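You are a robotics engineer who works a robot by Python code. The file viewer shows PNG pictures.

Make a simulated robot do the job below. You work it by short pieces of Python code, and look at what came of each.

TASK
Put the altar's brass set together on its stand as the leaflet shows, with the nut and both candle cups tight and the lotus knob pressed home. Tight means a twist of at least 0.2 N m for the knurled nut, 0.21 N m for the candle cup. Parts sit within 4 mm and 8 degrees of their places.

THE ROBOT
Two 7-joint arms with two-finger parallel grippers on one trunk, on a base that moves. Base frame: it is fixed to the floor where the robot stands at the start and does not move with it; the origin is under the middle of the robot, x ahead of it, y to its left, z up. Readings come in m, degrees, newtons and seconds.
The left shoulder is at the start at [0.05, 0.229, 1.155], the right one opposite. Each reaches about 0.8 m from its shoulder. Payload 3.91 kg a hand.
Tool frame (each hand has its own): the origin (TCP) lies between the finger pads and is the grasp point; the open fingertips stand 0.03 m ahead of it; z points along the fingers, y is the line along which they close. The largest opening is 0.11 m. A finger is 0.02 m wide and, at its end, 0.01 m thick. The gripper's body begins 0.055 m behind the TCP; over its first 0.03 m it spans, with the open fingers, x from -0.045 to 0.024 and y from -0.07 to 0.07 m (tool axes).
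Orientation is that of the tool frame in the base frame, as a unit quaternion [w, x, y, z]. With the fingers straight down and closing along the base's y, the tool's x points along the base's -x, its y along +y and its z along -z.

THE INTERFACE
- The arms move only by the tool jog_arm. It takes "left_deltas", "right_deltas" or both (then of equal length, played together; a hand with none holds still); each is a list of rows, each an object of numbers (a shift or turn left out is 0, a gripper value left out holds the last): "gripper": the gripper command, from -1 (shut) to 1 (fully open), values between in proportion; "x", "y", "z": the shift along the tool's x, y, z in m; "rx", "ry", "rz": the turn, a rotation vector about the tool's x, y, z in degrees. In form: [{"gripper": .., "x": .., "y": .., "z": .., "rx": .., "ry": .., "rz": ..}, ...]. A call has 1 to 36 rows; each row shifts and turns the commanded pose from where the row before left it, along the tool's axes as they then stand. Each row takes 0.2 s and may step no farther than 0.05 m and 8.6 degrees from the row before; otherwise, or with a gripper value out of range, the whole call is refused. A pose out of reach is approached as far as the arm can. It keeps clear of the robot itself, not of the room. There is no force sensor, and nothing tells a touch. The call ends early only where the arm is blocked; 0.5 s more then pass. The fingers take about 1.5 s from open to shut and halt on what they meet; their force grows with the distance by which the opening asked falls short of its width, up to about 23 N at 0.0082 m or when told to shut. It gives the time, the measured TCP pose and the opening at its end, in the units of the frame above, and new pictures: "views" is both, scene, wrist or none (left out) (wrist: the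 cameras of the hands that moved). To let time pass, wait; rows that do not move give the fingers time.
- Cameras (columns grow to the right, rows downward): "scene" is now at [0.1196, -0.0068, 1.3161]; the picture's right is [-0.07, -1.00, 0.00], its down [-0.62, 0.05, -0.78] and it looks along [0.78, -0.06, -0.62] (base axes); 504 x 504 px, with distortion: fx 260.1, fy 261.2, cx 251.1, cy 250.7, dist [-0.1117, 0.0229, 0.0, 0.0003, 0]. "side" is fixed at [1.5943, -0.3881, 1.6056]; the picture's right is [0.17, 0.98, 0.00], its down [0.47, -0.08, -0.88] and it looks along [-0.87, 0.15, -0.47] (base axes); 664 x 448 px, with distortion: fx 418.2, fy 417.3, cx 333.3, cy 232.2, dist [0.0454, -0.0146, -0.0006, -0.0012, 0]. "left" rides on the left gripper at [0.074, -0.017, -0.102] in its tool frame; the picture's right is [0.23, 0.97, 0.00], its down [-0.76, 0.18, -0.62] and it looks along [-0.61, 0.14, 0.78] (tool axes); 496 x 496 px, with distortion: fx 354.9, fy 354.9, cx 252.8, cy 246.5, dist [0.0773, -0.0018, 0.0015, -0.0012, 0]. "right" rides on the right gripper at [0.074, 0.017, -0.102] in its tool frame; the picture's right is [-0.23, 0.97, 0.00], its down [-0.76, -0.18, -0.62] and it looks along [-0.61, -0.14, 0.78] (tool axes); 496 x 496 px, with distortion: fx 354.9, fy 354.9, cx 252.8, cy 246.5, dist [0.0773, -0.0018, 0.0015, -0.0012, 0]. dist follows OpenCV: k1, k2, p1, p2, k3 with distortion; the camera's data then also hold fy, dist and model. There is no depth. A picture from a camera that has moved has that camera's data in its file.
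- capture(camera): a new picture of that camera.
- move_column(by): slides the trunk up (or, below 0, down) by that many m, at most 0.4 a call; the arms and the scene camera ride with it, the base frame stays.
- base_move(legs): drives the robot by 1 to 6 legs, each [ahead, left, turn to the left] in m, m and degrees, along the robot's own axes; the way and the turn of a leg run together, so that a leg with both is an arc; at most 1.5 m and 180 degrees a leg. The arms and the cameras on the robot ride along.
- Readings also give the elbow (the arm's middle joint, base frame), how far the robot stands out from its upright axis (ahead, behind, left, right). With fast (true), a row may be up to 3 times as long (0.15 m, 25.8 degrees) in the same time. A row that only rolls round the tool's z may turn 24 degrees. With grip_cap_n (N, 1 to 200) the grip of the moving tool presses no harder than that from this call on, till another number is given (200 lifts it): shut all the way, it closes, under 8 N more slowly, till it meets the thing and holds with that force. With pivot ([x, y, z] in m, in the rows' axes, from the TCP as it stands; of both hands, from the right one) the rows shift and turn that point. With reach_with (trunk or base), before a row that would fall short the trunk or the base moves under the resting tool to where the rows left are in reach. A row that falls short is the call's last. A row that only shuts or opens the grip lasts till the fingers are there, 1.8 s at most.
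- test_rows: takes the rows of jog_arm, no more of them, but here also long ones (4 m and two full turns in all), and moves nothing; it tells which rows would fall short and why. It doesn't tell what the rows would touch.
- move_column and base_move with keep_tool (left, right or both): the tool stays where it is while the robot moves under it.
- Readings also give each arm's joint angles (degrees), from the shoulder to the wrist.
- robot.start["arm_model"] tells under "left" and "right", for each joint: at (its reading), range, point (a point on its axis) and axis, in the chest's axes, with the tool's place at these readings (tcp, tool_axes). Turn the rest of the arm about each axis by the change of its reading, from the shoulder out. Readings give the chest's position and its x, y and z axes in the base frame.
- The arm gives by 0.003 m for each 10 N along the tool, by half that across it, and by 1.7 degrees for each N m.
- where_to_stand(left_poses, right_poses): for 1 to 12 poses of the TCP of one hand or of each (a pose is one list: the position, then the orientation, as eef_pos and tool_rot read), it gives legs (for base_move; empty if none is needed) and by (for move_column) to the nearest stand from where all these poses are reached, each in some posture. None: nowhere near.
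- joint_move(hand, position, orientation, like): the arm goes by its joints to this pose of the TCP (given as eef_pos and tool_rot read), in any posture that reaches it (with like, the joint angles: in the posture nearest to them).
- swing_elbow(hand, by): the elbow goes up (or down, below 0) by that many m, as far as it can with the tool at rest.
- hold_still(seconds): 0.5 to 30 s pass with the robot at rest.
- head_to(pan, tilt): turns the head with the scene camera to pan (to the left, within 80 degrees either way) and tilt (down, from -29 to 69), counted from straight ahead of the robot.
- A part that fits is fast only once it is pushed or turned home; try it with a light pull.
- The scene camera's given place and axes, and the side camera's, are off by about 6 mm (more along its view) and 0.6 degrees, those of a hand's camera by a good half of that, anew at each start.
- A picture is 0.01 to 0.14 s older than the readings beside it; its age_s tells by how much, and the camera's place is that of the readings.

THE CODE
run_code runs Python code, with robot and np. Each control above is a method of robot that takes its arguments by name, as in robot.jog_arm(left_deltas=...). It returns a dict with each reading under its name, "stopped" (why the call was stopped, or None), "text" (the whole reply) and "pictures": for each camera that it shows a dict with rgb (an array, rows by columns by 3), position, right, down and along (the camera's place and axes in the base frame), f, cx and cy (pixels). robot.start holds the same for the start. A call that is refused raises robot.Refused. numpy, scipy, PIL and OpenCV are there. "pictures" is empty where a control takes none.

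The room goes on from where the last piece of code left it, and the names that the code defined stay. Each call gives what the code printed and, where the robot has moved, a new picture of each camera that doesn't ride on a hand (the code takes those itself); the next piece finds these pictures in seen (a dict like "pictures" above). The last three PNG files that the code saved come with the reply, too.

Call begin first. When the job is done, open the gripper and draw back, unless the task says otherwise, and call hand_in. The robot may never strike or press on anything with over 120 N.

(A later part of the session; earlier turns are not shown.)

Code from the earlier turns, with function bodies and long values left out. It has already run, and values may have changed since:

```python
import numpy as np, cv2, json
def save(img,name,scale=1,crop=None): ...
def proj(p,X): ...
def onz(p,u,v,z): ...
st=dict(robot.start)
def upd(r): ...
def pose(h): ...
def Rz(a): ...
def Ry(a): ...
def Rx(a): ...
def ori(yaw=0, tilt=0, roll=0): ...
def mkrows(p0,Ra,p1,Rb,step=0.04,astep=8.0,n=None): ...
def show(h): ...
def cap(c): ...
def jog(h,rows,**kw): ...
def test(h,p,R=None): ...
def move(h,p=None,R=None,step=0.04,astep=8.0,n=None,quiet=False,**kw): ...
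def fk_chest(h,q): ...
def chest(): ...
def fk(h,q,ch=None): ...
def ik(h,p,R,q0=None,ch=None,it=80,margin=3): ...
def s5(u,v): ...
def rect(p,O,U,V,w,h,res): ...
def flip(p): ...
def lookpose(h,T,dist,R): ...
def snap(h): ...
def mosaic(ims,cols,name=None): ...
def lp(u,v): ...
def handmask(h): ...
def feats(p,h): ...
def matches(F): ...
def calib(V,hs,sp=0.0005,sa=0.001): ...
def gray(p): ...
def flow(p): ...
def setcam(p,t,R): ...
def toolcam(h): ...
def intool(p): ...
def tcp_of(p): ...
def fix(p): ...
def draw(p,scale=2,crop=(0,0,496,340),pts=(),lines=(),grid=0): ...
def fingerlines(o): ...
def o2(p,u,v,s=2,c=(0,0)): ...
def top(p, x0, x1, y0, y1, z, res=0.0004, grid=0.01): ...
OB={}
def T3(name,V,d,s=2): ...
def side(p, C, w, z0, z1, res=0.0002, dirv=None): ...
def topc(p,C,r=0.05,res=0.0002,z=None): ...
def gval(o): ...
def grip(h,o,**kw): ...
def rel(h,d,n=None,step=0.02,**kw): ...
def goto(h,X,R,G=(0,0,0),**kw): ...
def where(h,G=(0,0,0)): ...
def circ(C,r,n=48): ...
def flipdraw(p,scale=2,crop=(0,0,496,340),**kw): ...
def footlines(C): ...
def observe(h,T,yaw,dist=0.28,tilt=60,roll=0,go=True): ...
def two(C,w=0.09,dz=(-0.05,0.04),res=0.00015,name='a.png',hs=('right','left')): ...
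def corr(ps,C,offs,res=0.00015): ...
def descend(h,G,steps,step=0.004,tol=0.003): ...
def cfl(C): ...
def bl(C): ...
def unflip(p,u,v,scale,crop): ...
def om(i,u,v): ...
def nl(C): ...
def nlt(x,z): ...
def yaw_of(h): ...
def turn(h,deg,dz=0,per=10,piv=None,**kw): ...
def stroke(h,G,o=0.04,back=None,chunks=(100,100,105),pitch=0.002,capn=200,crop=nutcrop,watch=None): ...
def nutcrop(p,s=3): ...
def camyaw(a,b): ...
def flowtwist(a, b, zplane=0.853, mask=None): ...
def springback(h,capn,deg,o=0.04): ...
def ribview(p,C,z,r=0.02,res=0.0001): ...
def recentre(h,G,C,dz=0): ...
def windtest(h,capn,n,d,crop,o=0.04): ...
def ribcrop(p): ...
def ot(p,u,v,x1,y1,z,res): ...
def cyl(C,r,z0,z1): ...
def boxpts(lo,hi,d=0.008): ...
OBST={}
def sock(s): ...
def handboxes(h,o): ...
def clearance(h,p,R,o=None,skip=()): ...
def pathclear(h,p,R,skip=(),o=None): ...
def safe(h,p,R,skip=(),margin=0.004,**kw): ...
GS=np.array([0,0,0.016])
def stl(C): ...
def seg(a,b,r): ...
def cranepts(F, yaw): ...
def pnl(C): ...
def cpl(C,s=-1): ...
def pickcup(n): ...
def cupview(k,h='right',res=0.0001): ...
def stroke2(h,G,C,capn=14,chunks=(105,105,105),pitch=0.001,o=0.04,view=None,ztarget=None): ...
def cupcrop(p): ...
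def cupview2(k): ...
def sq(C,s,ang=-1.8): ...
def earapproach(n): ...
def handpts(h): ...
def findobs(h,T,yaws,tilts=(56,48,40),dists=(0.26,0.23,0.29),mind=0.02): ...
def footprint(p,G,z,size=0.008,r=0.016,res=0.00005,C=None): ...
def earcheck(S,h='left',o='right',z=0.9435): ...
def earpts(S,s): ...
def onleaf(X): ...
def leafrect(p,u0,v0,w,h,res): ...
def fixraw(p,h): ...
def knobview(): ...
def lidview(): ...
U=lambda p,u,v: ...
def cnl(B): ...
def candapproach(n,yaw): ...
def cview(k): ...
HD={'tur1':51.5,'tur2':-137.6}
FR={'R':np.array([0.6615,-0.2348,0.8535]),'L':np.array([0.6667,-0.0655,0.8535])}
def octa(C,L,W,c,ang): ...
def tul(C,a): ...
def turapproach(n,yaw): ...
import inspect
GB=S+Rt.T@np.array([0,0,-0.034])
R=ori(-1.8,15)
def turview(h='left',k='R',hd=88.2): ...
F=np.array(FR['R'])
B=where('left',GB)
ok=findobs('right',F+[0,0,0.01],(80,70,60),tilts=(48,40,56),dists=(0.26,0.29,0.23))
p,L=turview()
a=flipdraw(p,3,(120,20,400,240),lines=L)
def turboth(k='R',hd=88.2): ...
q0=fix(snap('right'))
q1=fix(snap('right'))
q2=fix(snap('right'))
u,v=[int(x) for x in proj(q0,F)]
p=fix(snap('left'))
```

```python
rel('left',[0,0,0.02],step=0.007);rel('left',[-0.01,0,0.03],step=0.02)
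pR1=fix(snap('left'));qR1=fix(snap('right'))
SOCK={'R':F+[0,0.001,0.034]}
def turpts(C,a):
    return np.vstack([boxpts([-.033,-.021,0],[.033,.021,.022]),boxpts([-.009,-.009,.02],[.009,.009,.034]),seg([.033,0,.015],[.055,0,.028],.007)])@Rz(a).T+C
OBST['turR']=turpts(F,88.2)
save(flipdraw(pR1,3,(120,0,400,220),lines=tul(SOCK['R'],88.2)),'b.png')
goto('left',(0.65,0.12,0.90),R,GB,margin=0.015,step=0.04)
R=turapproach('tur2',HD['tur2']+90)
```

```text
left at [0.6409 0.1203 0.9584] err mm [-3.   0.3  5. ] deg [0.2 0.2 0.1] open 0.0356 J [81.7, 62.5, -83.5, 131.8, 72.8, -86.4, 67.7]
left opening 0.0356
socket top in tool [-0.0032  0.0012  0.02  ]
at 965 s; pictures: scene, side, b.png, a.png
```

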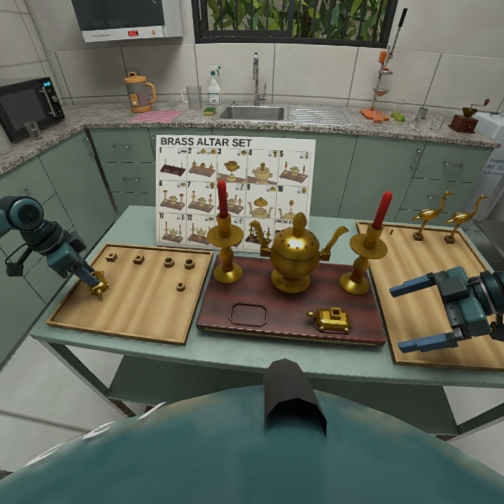

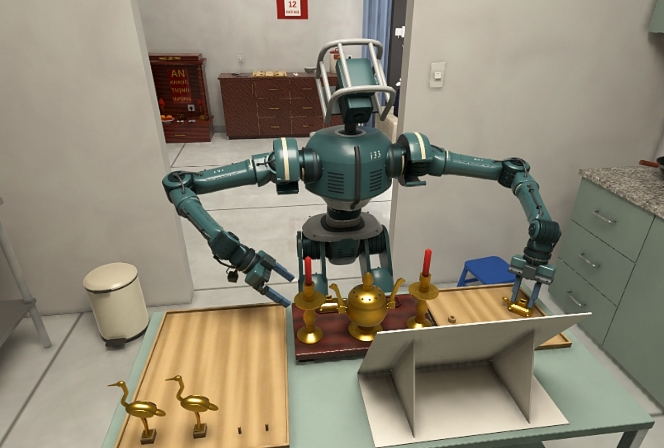

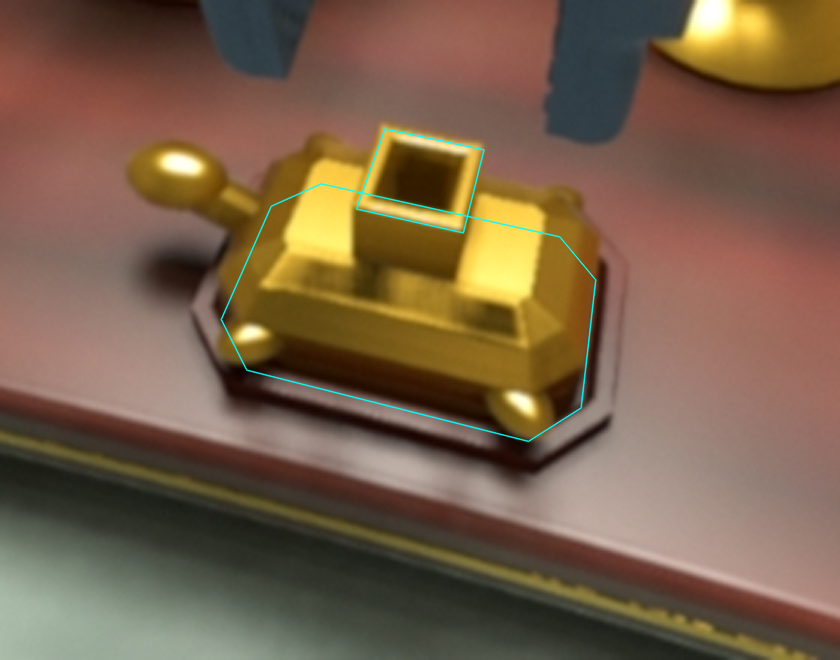

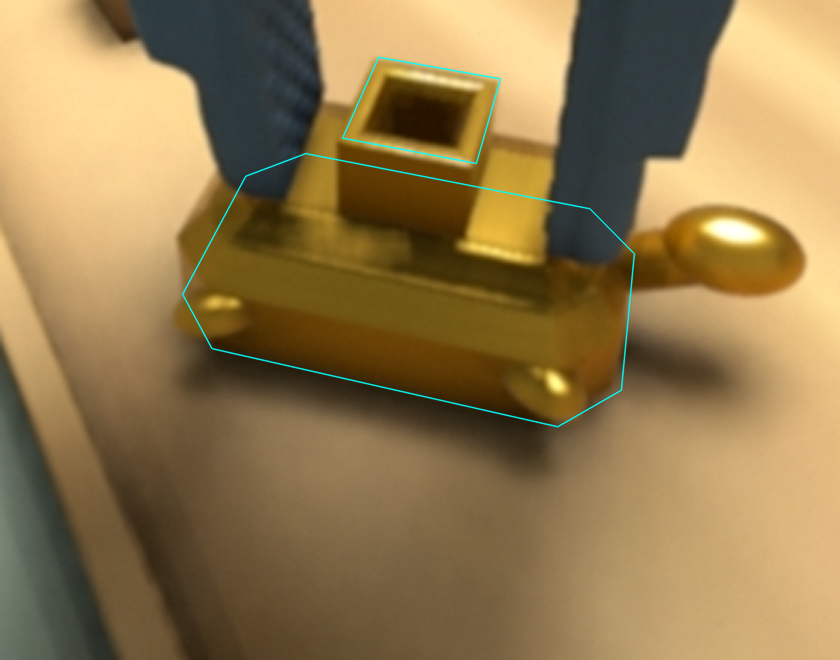

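```python
jog('left',[{'y':0.0015,'x':-0.0015}]);grip('left',0)
p=fix(snap('left'));t,Rt=p['T'];S=Rt.T@(OB['tur2']-t);print(S)
S[1]=0;GB=S+Rt.T@np.array([0,0,-0.034]);print(GB)
a=flipdraw(p,3,(120,40,400,260),lines=tul(t+Rt@S,HD['tur2']))
del OBST['tur2']
rel('left',[0,0,0.012],step=0.006);rel('left',[0,0,0.055],step=0.02)
p=fix(snap('left'));t,Rt=p['T'];mosaic([a,flipdraw(p,3,(120,40,400,260),lines=tul(t+Rt@S,HD['tur2']))],2,'a.png')
```

```text
left opening 0.0187
[-0.0032 -0.0003  0.0205]
[ 0.0054 -0.0002  0.0534]
at 968 s; pictures: scene, side, a.png
```

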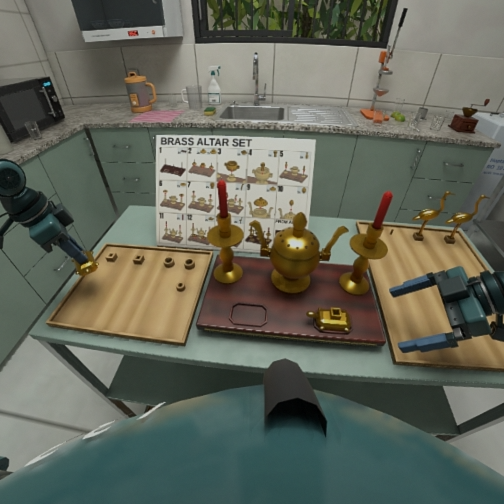

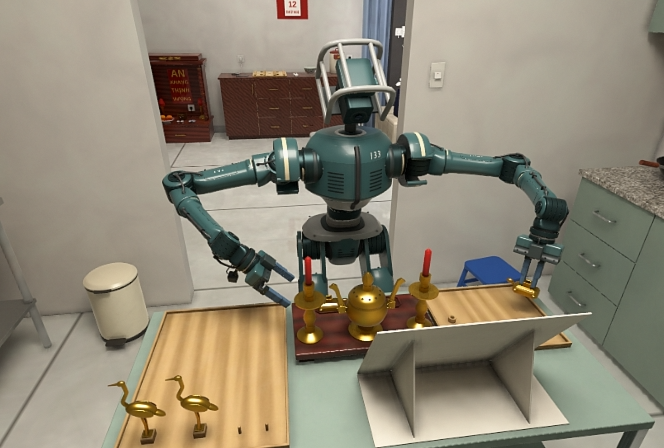

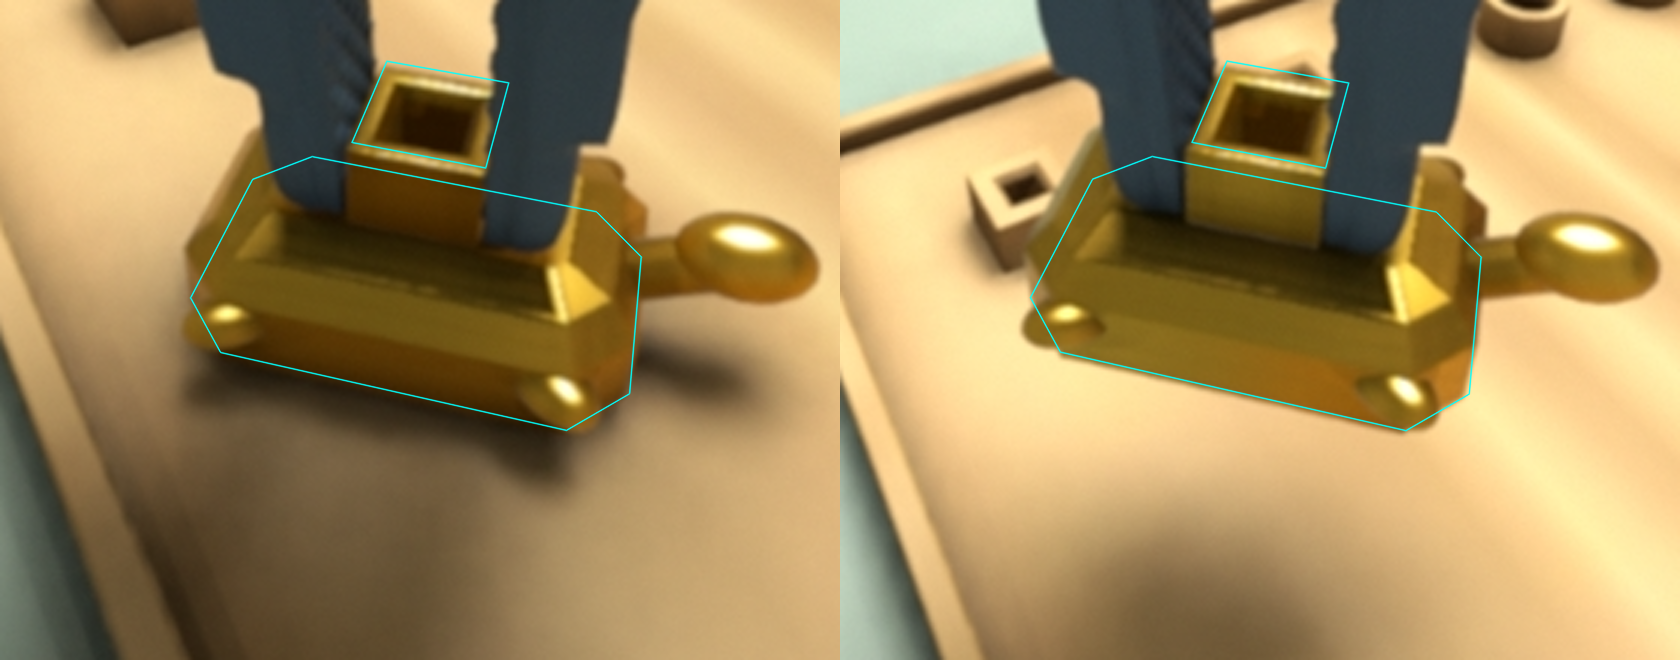

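```python
GB=np.array([0.0070,0.0002,0.0532]);R=ori(-1.8,15);F=np.array(FR['L'])
goto('left',(0.66,0.13,0.895),R,GB,margin=0.015,step=0.03)
goto('left',(0.66,-0.0655,0.895),R,GB,margin=0.015,step=0.03)
goto('left',F+[0,0,0.014],R,GB,margin=0.01,step=0.012)
rel('left',F+[0,0,0.009]-where('left',GB),step=0.004);print(where('left',GB))
ok=findobs('right',F+[0,0,0.01],(70,80,60),tilts=(40,48,56),dists=(0.29,0.26,0.32))
p,L=turview('left','L',88.2);a=flipdraw(p,3,(120,20,400,240),lines=L);save(a,'a.png')
q=fix(snap('right'));u,v=proj(q,F);u,v=int(u),int(v);print(u,v);save(flipdraw(q,5,(u-80,v-70,u+80,v+70),lines=L),'b.png')
```

```text
left at [ 0.6563 -0.0649  0.9456] err mm [ 3.3  0.6 -2.6] deg [-0.1  0.2 -0.2] open 0.0187 J [81.7, 24.1, -85.8, 116.1, 68.5, -93.7, 88.7]
[ 0.6646 -0.066   0.863 ]
observer 70 40 0.29 [ 0.6083 -0.193   0.9538]
right at [ 0.6058 -0.1892  0.9521] err mm [-2.5  3.8 -1.7] deg [ 0.1 -0.   0.1] open 0.1099 J [56.3, 58.3, -66.9, 135.9, 71.4, -57.4, 3.3]
243 158
at 975 s; pictures: scene, side, a.png, b.png
```

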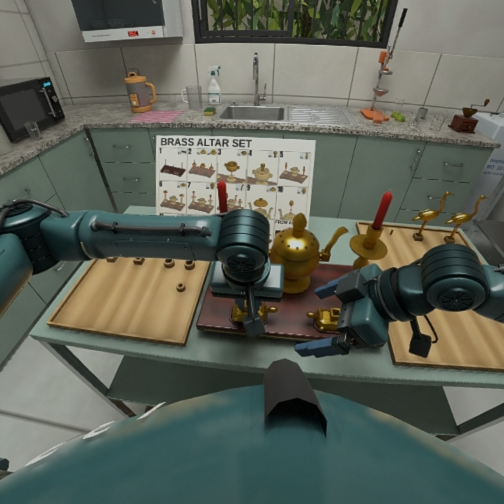

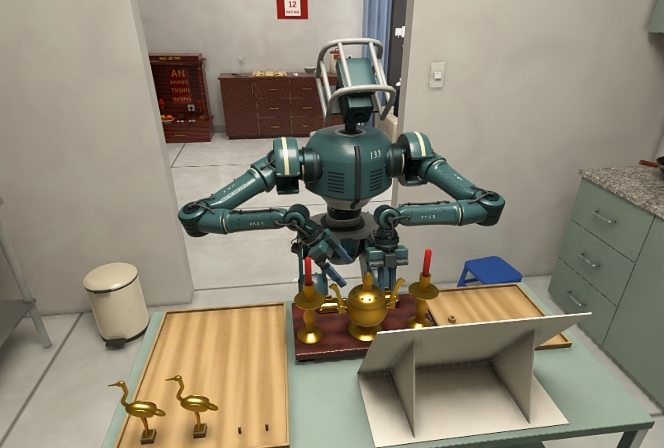

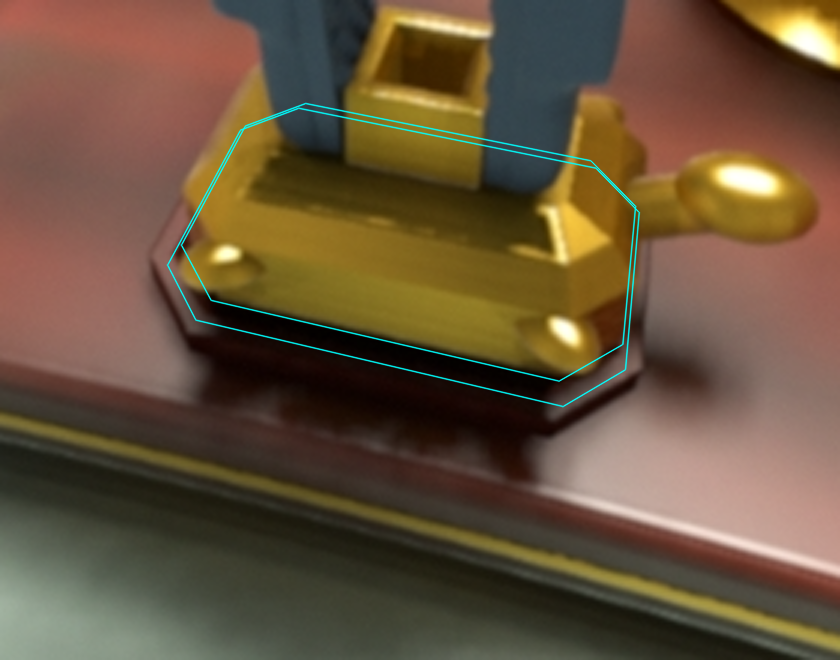

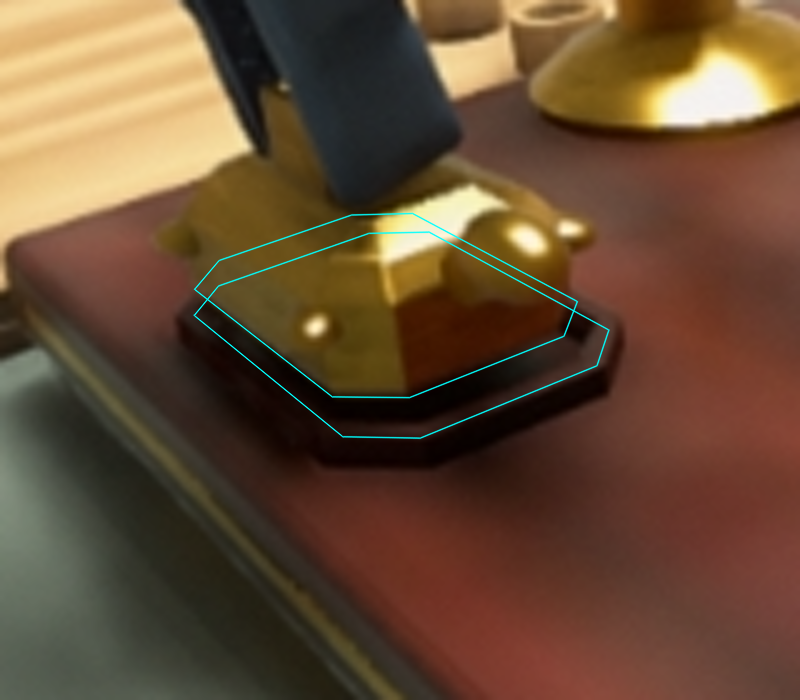

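```python
rel('left',[0.0018,0.0004,0],step=0.004)
descend('left',GB,[0.004,0.003,0.002],step=0.003)
turboth('L')
```

```text
down 4.0 [ 0.6675 -0.0658  0.8612] lag mm 1.0
down 7.0 [ 0.6659 -0.0655  0.8595] lag mm 2.3
down 9.0 [ 0.6664 -0.0644  0.8584] lag mm 3.1
HELD UP
at 977 s; pictures: scene, side, a.png, b.png
```

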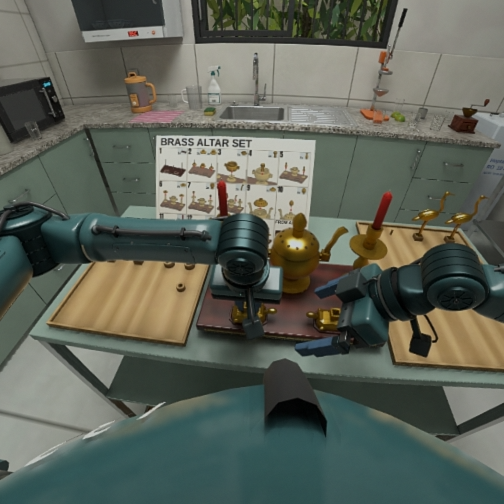

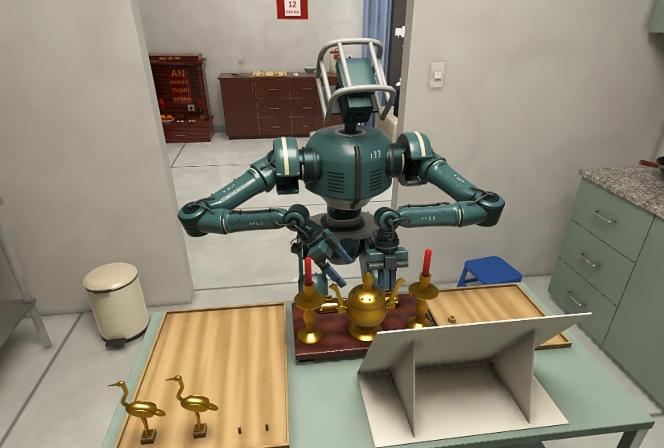

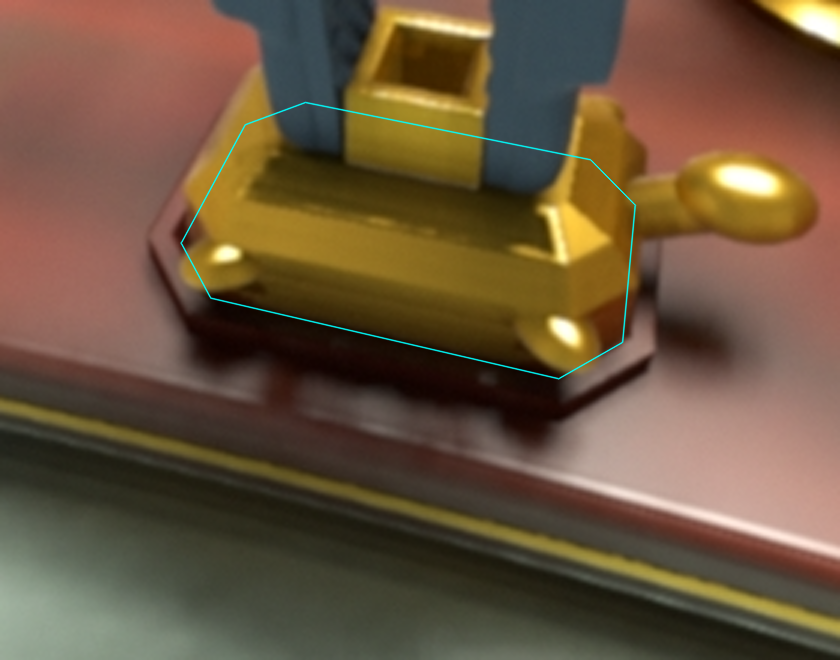

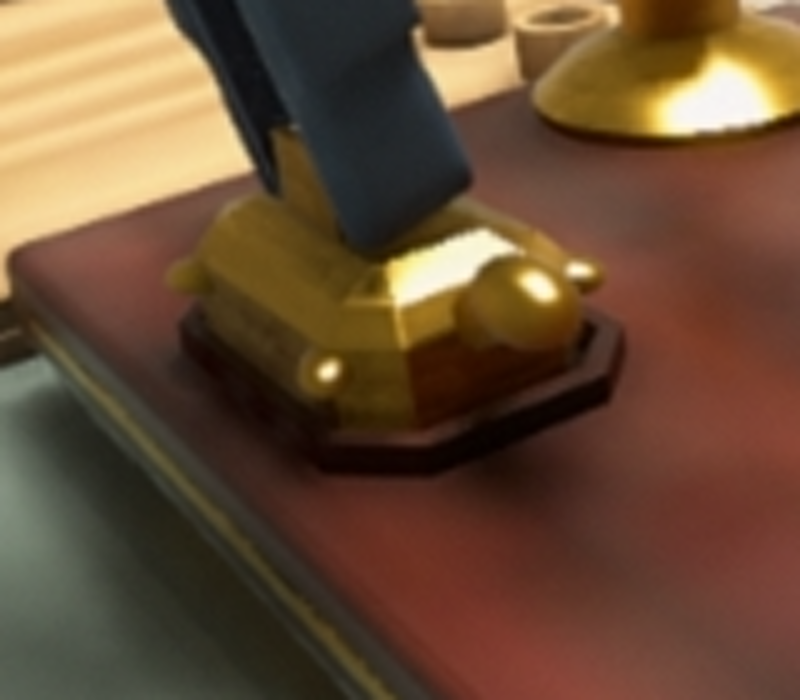

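```python
q0=fix(snap('right'))
descend('left',GB,[0.002],step=0.003)
q1=fix(snap('right'))
descend('left',GB,[0.001],step=0.003)
q2=fix(snap('right'))
u,v=[int(x) for x in proj(q0,F)]
ims=[flipdraw(q,4,(u-70,v-60,u+70,v+60)) for q in (q0,q1,q2)]
for a in ims: a[::40,::4]=(0,255,255)
mosaic(ims,3,'b.png')
p=fix(snap('left'));save(flipdraw(p,3,(120,20,400,240),lines=tul(F+[0,0,0.034],88.2)),'a.png')
```

```text
down 2.0 [ 0.6659 -0.0661  0.8581] lag mm 1.7
down 1.0 [ 0.6677 -0.0649  0.8563] lag mm -0.8
at 979 s; pictures: scene, side, b.png, a.png
```

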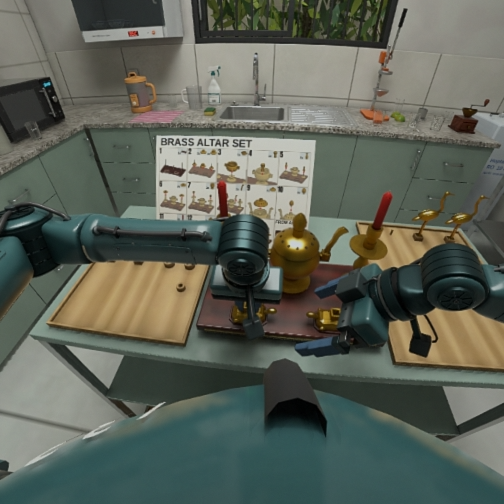

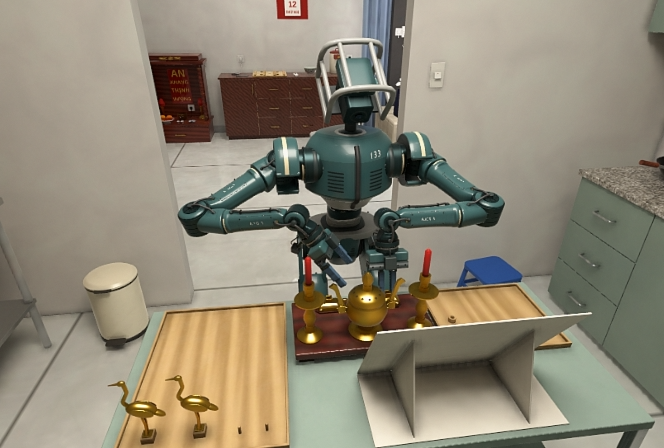

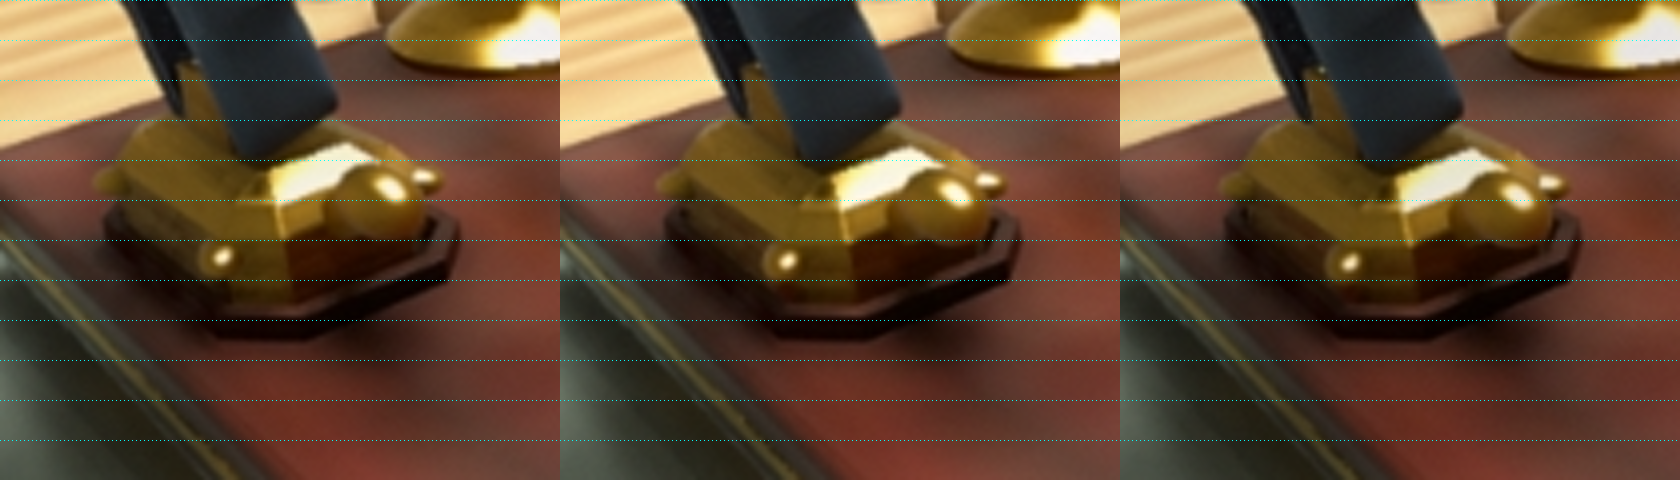

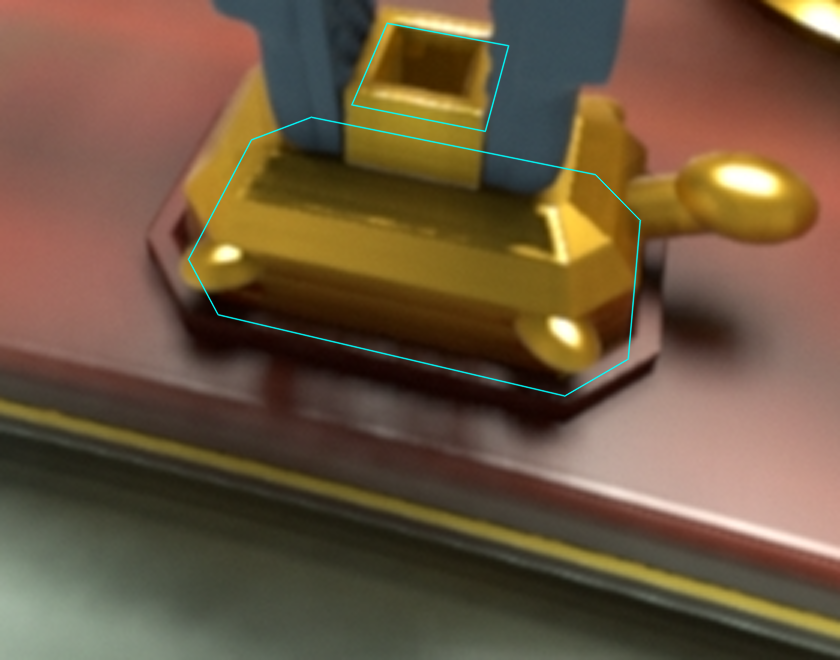

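```python
descend('left',GB,[0.0015],step=0.003)
q0=fix(snap('right'))
grip('left',0.036)
q1=fix(snap('right'))
rel('left',[0,0,0.02],step=0.007);rel('left',[-0.01,0,0.03],step=0.02)
q2=fix(snap('right'))
ims=[flipdraw(q,4,(u-70,v-60,u+70,v+60)) for q in (q0,q1,q2)]
for a in ims: a[::40,::4]=(0,255,255)
mosaic(ims,3,'b.png')
pL1=fix(snap('left'));qL1=q2;save(flipdraw(pL1,3,(120,0,400,220),lines=tul(F+[0,0,0.034],88.2)),'a.png')
OBST['turL']=turpts(F,-91.8);SOCK['L']=F+[0,0,0.034]
```

```text
down 1.5 [ 0.6672 -0.0652  0.8552] lag mm 0.4
left opening 0.0351
at 981 s; pictures: scene, side, b.png, a.png
```

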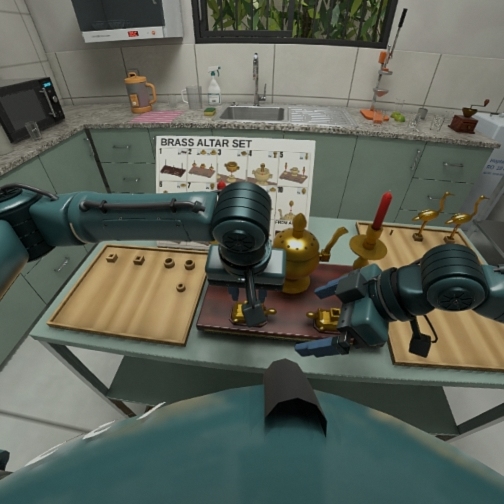

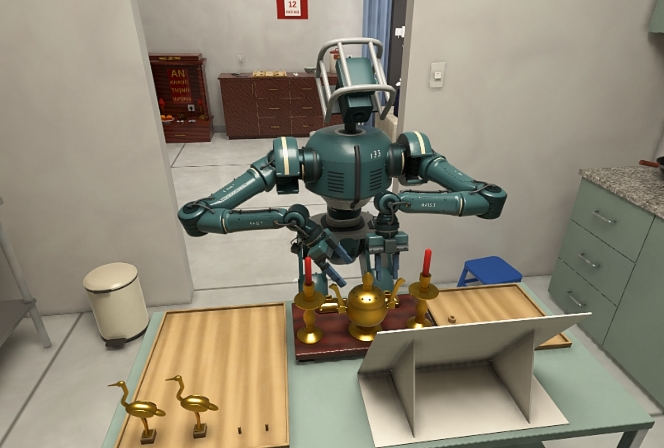

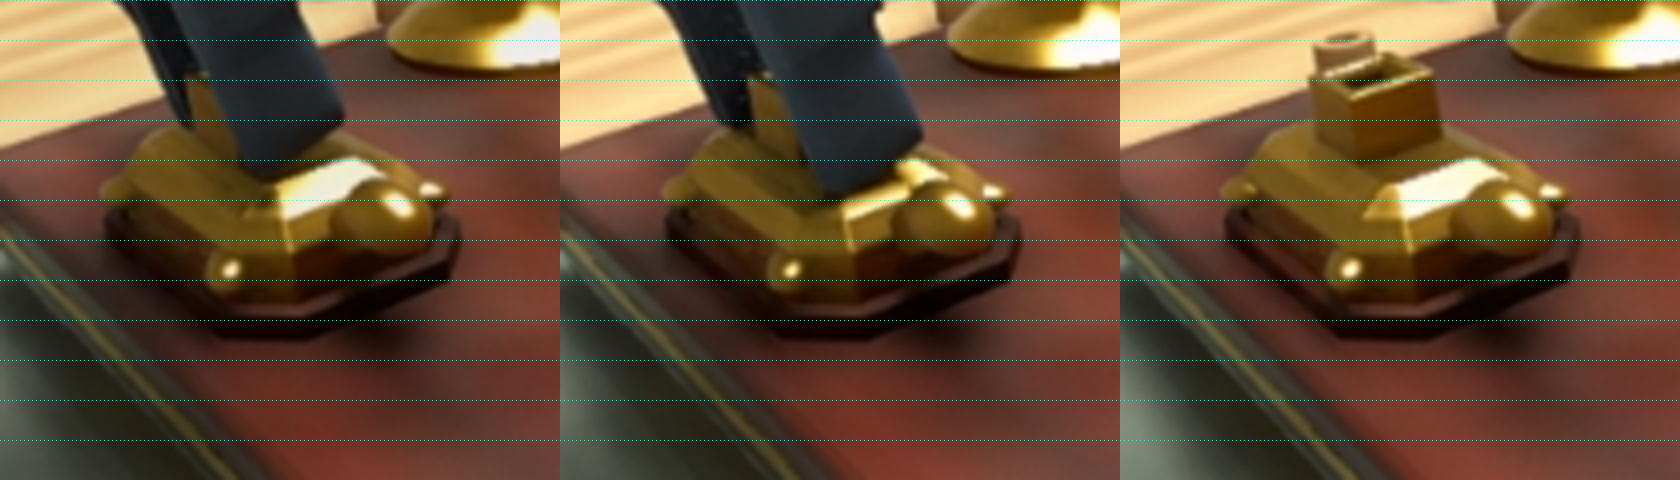

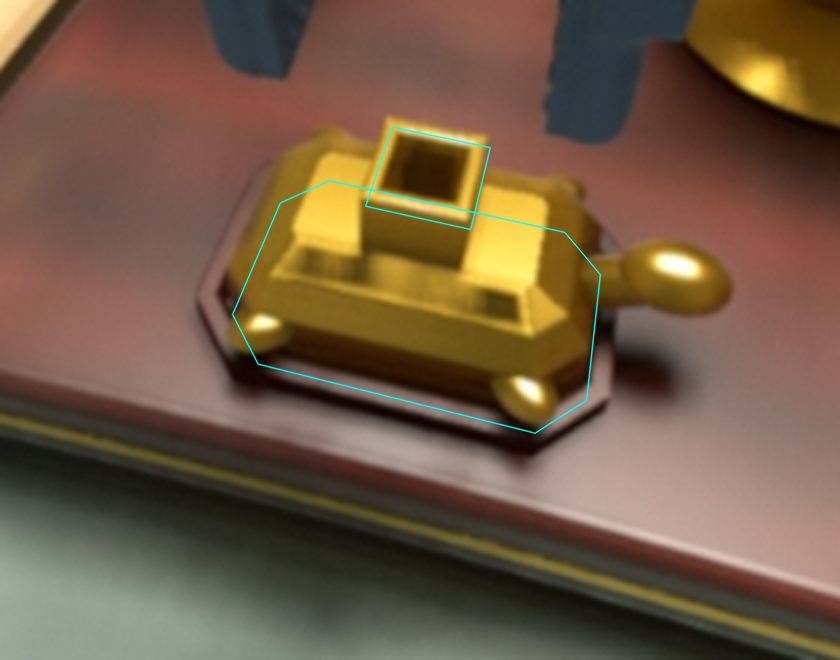

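```python
a=topc(pR1,SOCK['R'],0.02,0.00008);b=topc(qR1,SOCK['R'],0.02,0.00008);c=topc(pL1,SOCK['L'],0.02,0.00008);d=topc(qL1,SOCK['L'],0.02,0.00008)
mosaic([a,b,c,d],2,'a.png')
safe('left',(0.62,0.16,1.05),ori(-30,25),margin=0.015)
safe('right',(0.63,-0.42,1.05),ori(35,25),margin=0.015)
print(st['stands out'],st['robot x, y, heading'],st['trunk travel left (down, up)'],st['chest position'])
print({k:(np.min(v,0),np.max(v,0)) for k,v in OBST.items() if k in('table','leaflet','stand')})
save(robot.start['pictures']['side']['rgb'],'b.png')
for n in('crane1','crane2'):
    B=OB[n]+[0,0.002,0.07];R=ori(-91.8,30);q=B-R@np.array([0,0,0.015])
    from scipy.spatial.transform import Rotation as _Rot
    x=_Rot.from_matrix(R).as_quat();print(robot.where_to_stand(right_poses=[list(q)+[x[3],x[0],x[1],x[2]]])['text'])
```

```text
left at [0.6171 0.1619 1.0473] err mm [-2.9  1.9 -2.7] deg [-0.1 -0.6  0.2] open 0.0355 J [84.5, 83.0, -68.8, 137.6, 90.1, -78.2, 26.0]
right at [ 0.633  -0.4213  1.051 ] err mm [ 3.  -1.3  1. ] deg [-0.   0.  -0.1] open 0.1099 J [65.6, 89.1, -51.1, 128.1, 96.8, -76.7, 4.7]
[0.432, 0.295, 0.598, 0.601] [0.258, -0.101, -0.1] [-0.375, 0.128] [0.2566, -0.1001, 1.1565]
{'leaflet': (array([ 0.8927, -0.2056,  0.829 ]), array([1.0467, 0.2144, 1.0925])), 'stand': (array([ 0.63 , -0.335,  0.85 ]), array([0.83 , 0.035, 0.855])), 'table': (array([ 0.56 , -0.72 ,  0.829]), array([1.06  , 0.42  , 0.8291]))}
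legs: [[0.0, -0.225, 0.0], [0.0, 0.0, 60.0]]
by: 0.0
legs: [[0.0, -0.225, 0.0], [0.0, 0.0, 60.0]]
by: 0.0
at 985 s; pictures: scene, side, a.png, b.png
```

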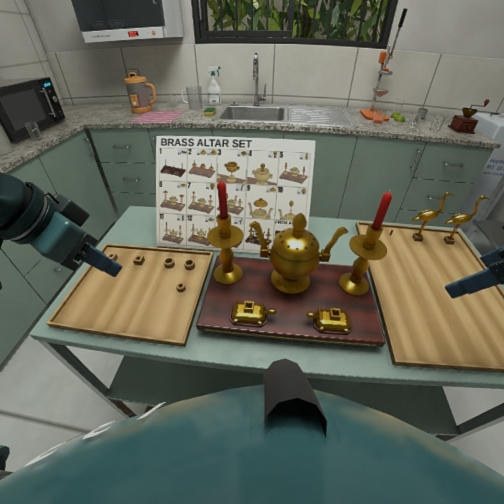

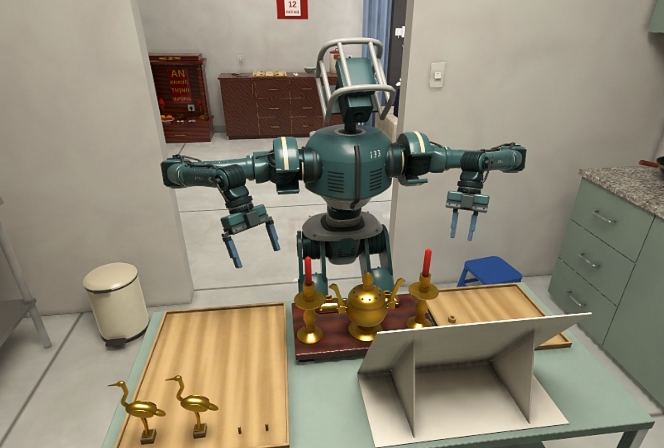

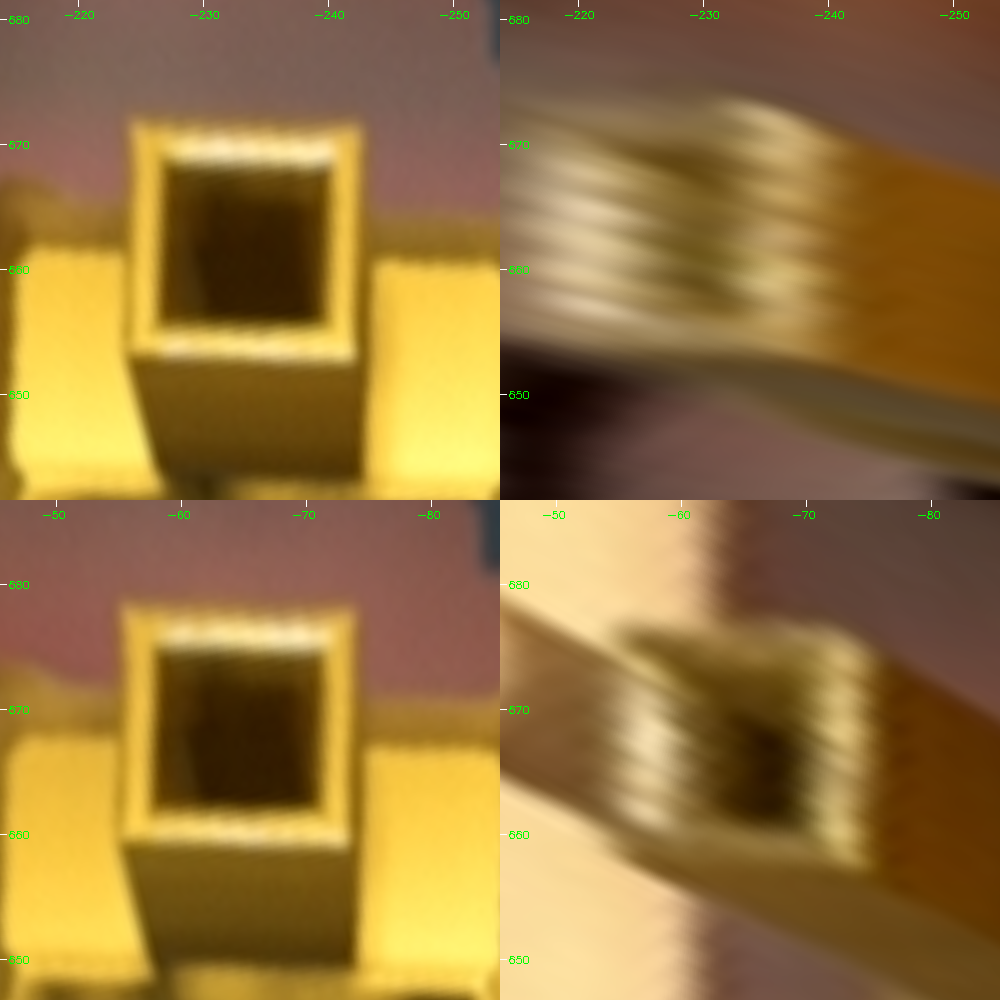

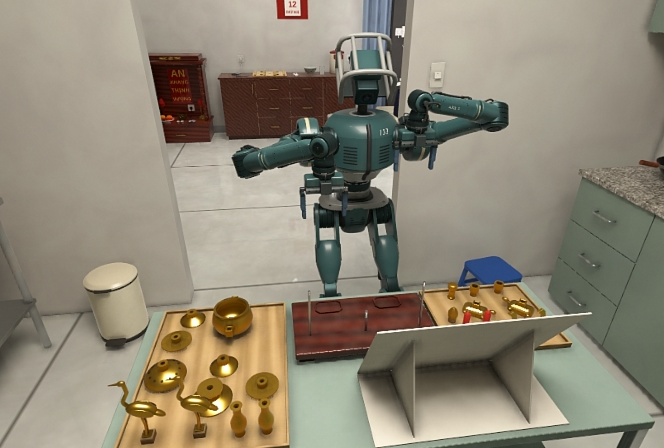

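```python
SOCK={'R':np.array([0.6622,-0.2332,0.8875]),'L':np.array([0.668,-0.0646,0.8875])}
r=upd(robot.base_move(legs=[[0,-0.225,0]]));print(r['stopped'],st['robot x, y, heading'],pose('right')[0],pose('left')[0])
T=OB['crane1']+[0,0,0.04]
R=ori(0,50);q=T-R@np.array([0,0,0.11]);print(q,test('right',q,R)['text'][:100],pathclear('right',q,R))
safe('right',q,R,margin=0.015)
p=fix(snap('right'));pc1=p;save(flipdraw(p,2,(0,0,496,400)),'a.png')
save(side(p,OB['crane1'],0.12,0.82,1.0,0.0002),'b.png')
```

```text
None [0.2522, -0.3175, 0.1] [ 0.6341 -0.6402  1.0503] [ 0.6151 -0.0579  1.047 ]
[ 0.9027 -0.5535  0.9537] every row is in reach (np.float64(0.0533325576563317), 'crane2', 'tip-1')
right at [ 0.9036 -0.5578  0.9547] err mm [ 0.9 -4.3  1. ] deg [-0.2 -0.3  0.1] open 0.1099 J [59.5, 41.6, -60.3, 90.5, 32.1, -61.2, 48.4]
at 990 s; pictures: scene, side, a.png, b.png
```

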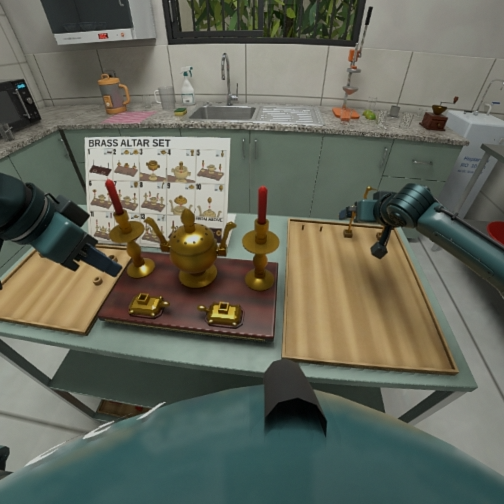

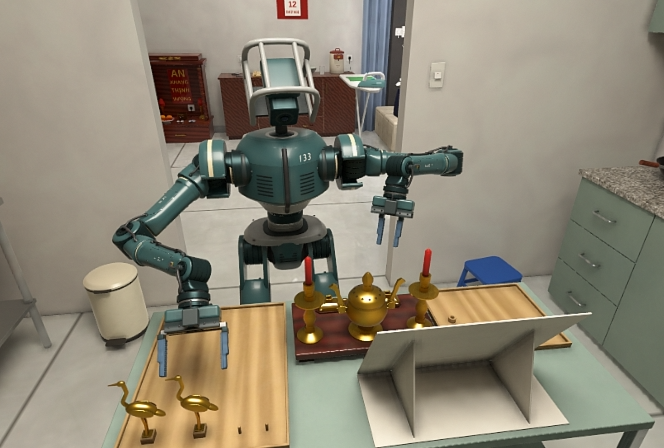

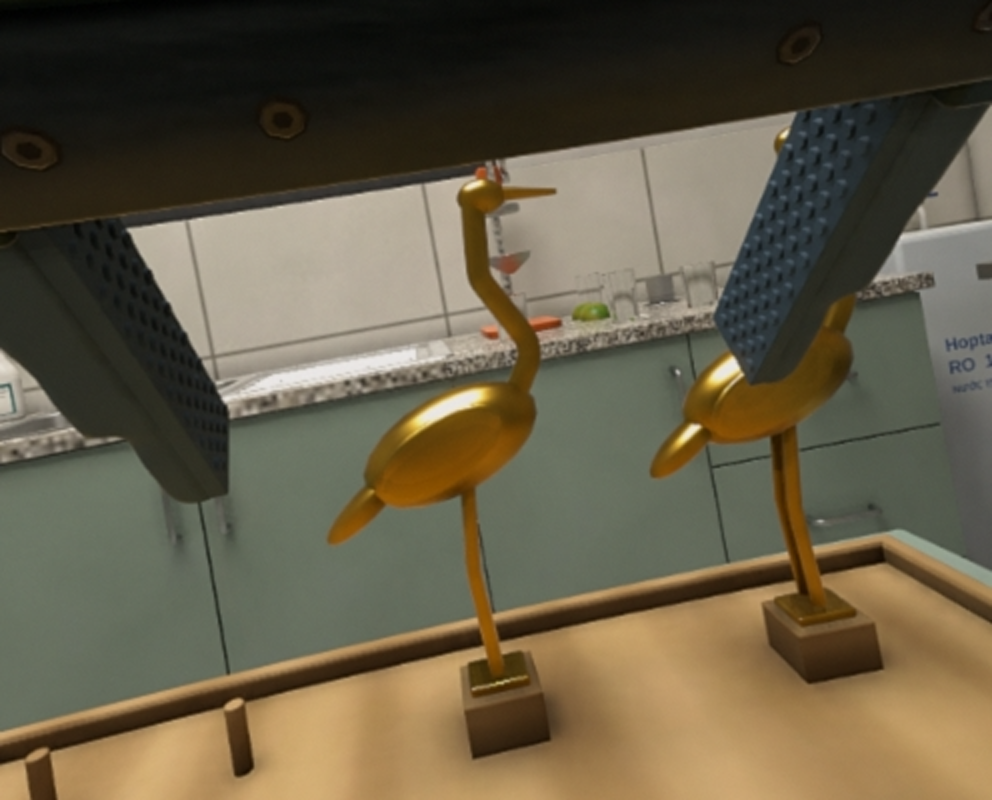

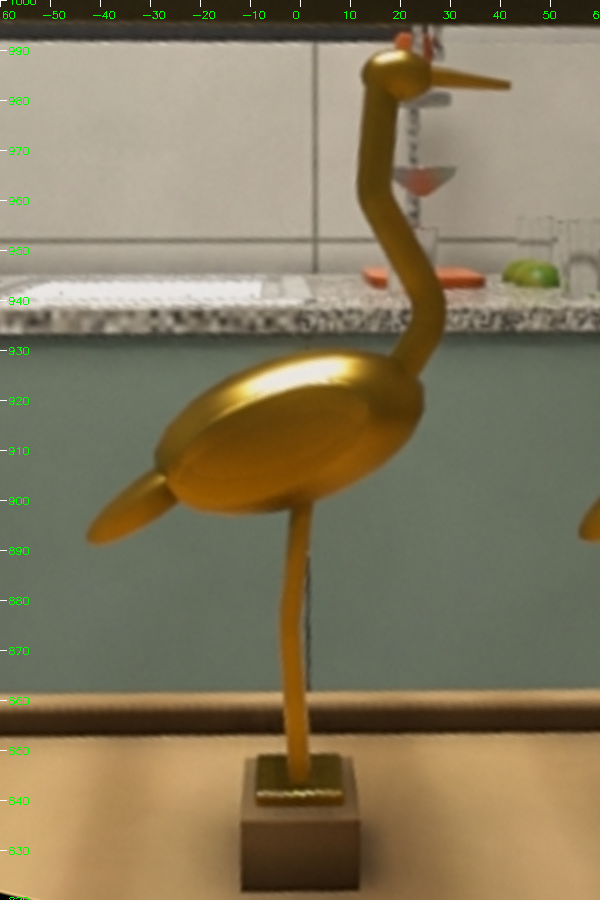

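```python
safe('right',(0.82,-0.56,1.02),ori(0,40),margin=0.02)
safe('right',(0.76,-0.60,1.08),ori(-15,15),margin=0.02)
grip('right',0.06)
sp=robot.start['pictures']['side'];print('wall foot',onz(sp,300,287,0),onz(sp,150,300,0),'bin',onz(sp,120,345,0))
r=upd(robot.base_move(legs=[[-0.015,-0.06,0]],keep_tool='right'));print(r['stopped'],st['robot x, y, heading'],pose('right')[0])
r=upd(robot.base_move(legs=[[0,0,55]],keep_tool='right'));print(r['stopped'],st['robot x, y, heading'],pose('right')[0],st['right_joint angles'],st['right_elbow'],st['chest position'])
```

```text
right at [ 0.8205 -0.555   1.0207] err mm [0.5 5.  0.7] deg [0.1 0.1 0.1] open 0.1099 J [65.8, 49.1, -57.0, 107.9, 48.1, -82.2, 49.7]
right at [ 0.7581 -0.6023  1.0782] err mm [-1.9 -2.3 -1.8] deg [ 0.3  0.1 -0. ] open 0.1099 J [79.0, 50.0, -55.5, 100.7, 73.5, -109.2, 57.6]
right opening 0.06
wall foot [-0.6361 -0.213   0.    ] [-0.6657 -1.1359  0.    ] bin [-0.2844 -1.211   0.    ]
None [0.2394, -0.3817, 0.2] [ 0.7581 -0.6009  1.0786]
None [0.2419, -0.3786, 53.9] [ 0.7528 -0.6124  1.078 ] [79.2, 145.0, -66.0, 129.2, 95.7, -89.5, 56.7] [0.4719, -0.7802, 1.2148] [0.239, -0.3799, 1.1613]
at 1003 s; pictures: scene, side
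```

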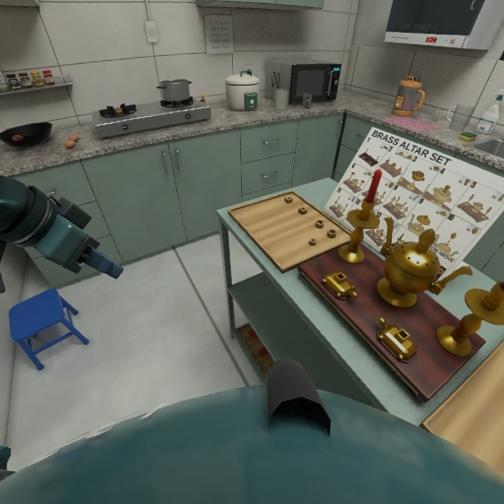

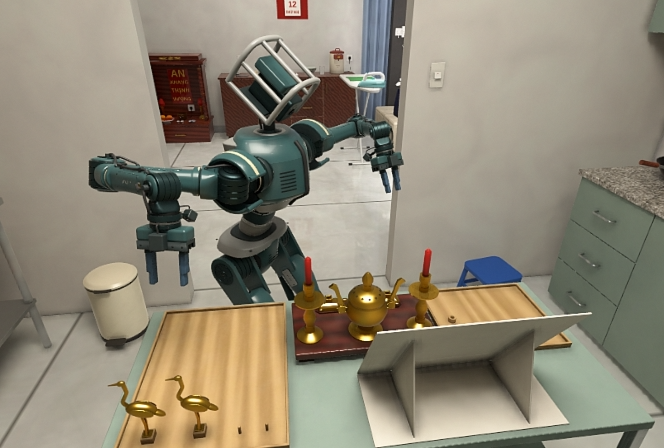

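```python
BC=lambda F,yaw:np.array(F)+Rz(yaw)@np.array([-0.002,0,0.0705])
B=BC(OB['crane1'],-91.8)
OBST['neck1']=OBST['crane1'][OBST['crane1'][:,2]>0.935]
for tl in(25,30,35,40):
    R=ori(-91.8,tl);q=B-R@np.array(GS);print(tl,test('right',q,R)['text'][:200],clearance('right',q,R,0.045,('crane1',)),ik('right',q,R))
R=ori(-91.8,35);q=B-R@np.array([0,0,0.11]);print(q,test('right',q,R)['text'][:200],pathclear('right',q,R))
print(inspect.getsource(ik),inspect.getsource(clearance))
```

```text
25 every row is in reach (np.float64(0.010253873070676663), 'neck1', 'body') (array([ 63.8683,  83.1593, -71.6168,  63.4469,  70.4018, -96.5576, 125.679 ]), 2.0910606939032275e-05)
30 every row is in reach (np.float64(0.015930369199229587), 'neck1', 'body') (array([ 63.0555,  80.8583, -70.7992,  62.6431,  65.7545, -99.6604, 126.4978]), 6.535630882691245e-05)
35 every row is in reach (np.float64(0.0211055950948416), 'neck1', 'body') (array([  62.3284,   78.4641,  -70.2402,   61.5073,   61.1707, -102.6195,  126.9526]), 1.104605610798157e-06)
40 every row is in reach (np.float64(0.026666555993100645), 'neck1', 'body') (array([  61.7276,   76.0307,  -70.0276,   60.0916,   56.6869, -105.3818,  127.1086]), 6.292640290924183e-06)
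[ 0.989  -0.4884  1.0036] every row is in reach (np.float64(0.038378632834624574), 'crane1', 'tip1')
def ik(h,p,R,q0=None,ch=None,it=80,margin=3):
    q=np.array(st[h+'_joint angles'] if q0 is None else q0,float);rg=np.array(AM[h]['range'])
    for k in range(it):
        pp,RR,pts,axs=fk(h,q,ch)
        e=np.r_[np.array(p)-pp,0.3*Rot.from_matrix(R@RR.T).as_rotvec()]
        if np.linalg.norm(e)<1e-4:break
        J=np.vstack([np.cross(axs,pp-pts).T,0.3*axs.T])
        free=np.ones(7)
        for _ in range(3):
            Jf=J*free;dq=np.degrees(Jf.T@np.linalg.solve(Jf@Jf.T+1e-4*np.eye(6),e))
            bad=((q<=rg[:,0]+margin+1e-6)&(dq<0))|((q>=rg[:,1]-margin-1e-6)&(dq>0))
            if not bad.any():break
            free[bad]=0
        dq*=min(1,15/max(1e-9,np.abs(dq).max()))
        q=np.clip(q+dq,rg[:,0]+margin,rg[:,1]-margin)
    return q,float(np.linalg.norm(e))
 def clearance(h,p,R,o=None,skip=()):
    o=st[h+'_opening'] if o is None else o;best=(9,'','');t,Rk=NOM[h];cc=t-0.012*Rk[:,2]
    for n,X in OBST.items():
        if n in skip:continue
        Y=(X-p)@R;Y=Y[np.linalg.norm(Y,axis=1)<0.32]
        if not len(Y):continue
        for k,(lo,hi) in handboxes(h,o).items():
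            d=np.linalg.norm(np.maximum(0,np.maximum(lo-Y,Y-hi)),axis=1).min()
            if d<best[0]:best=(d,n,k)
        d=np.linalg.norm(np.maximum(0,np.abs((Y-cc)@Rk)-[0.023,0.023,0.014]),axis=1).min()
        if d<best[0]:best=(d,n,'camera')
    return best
at 1003 s; pictures: scene, side
```

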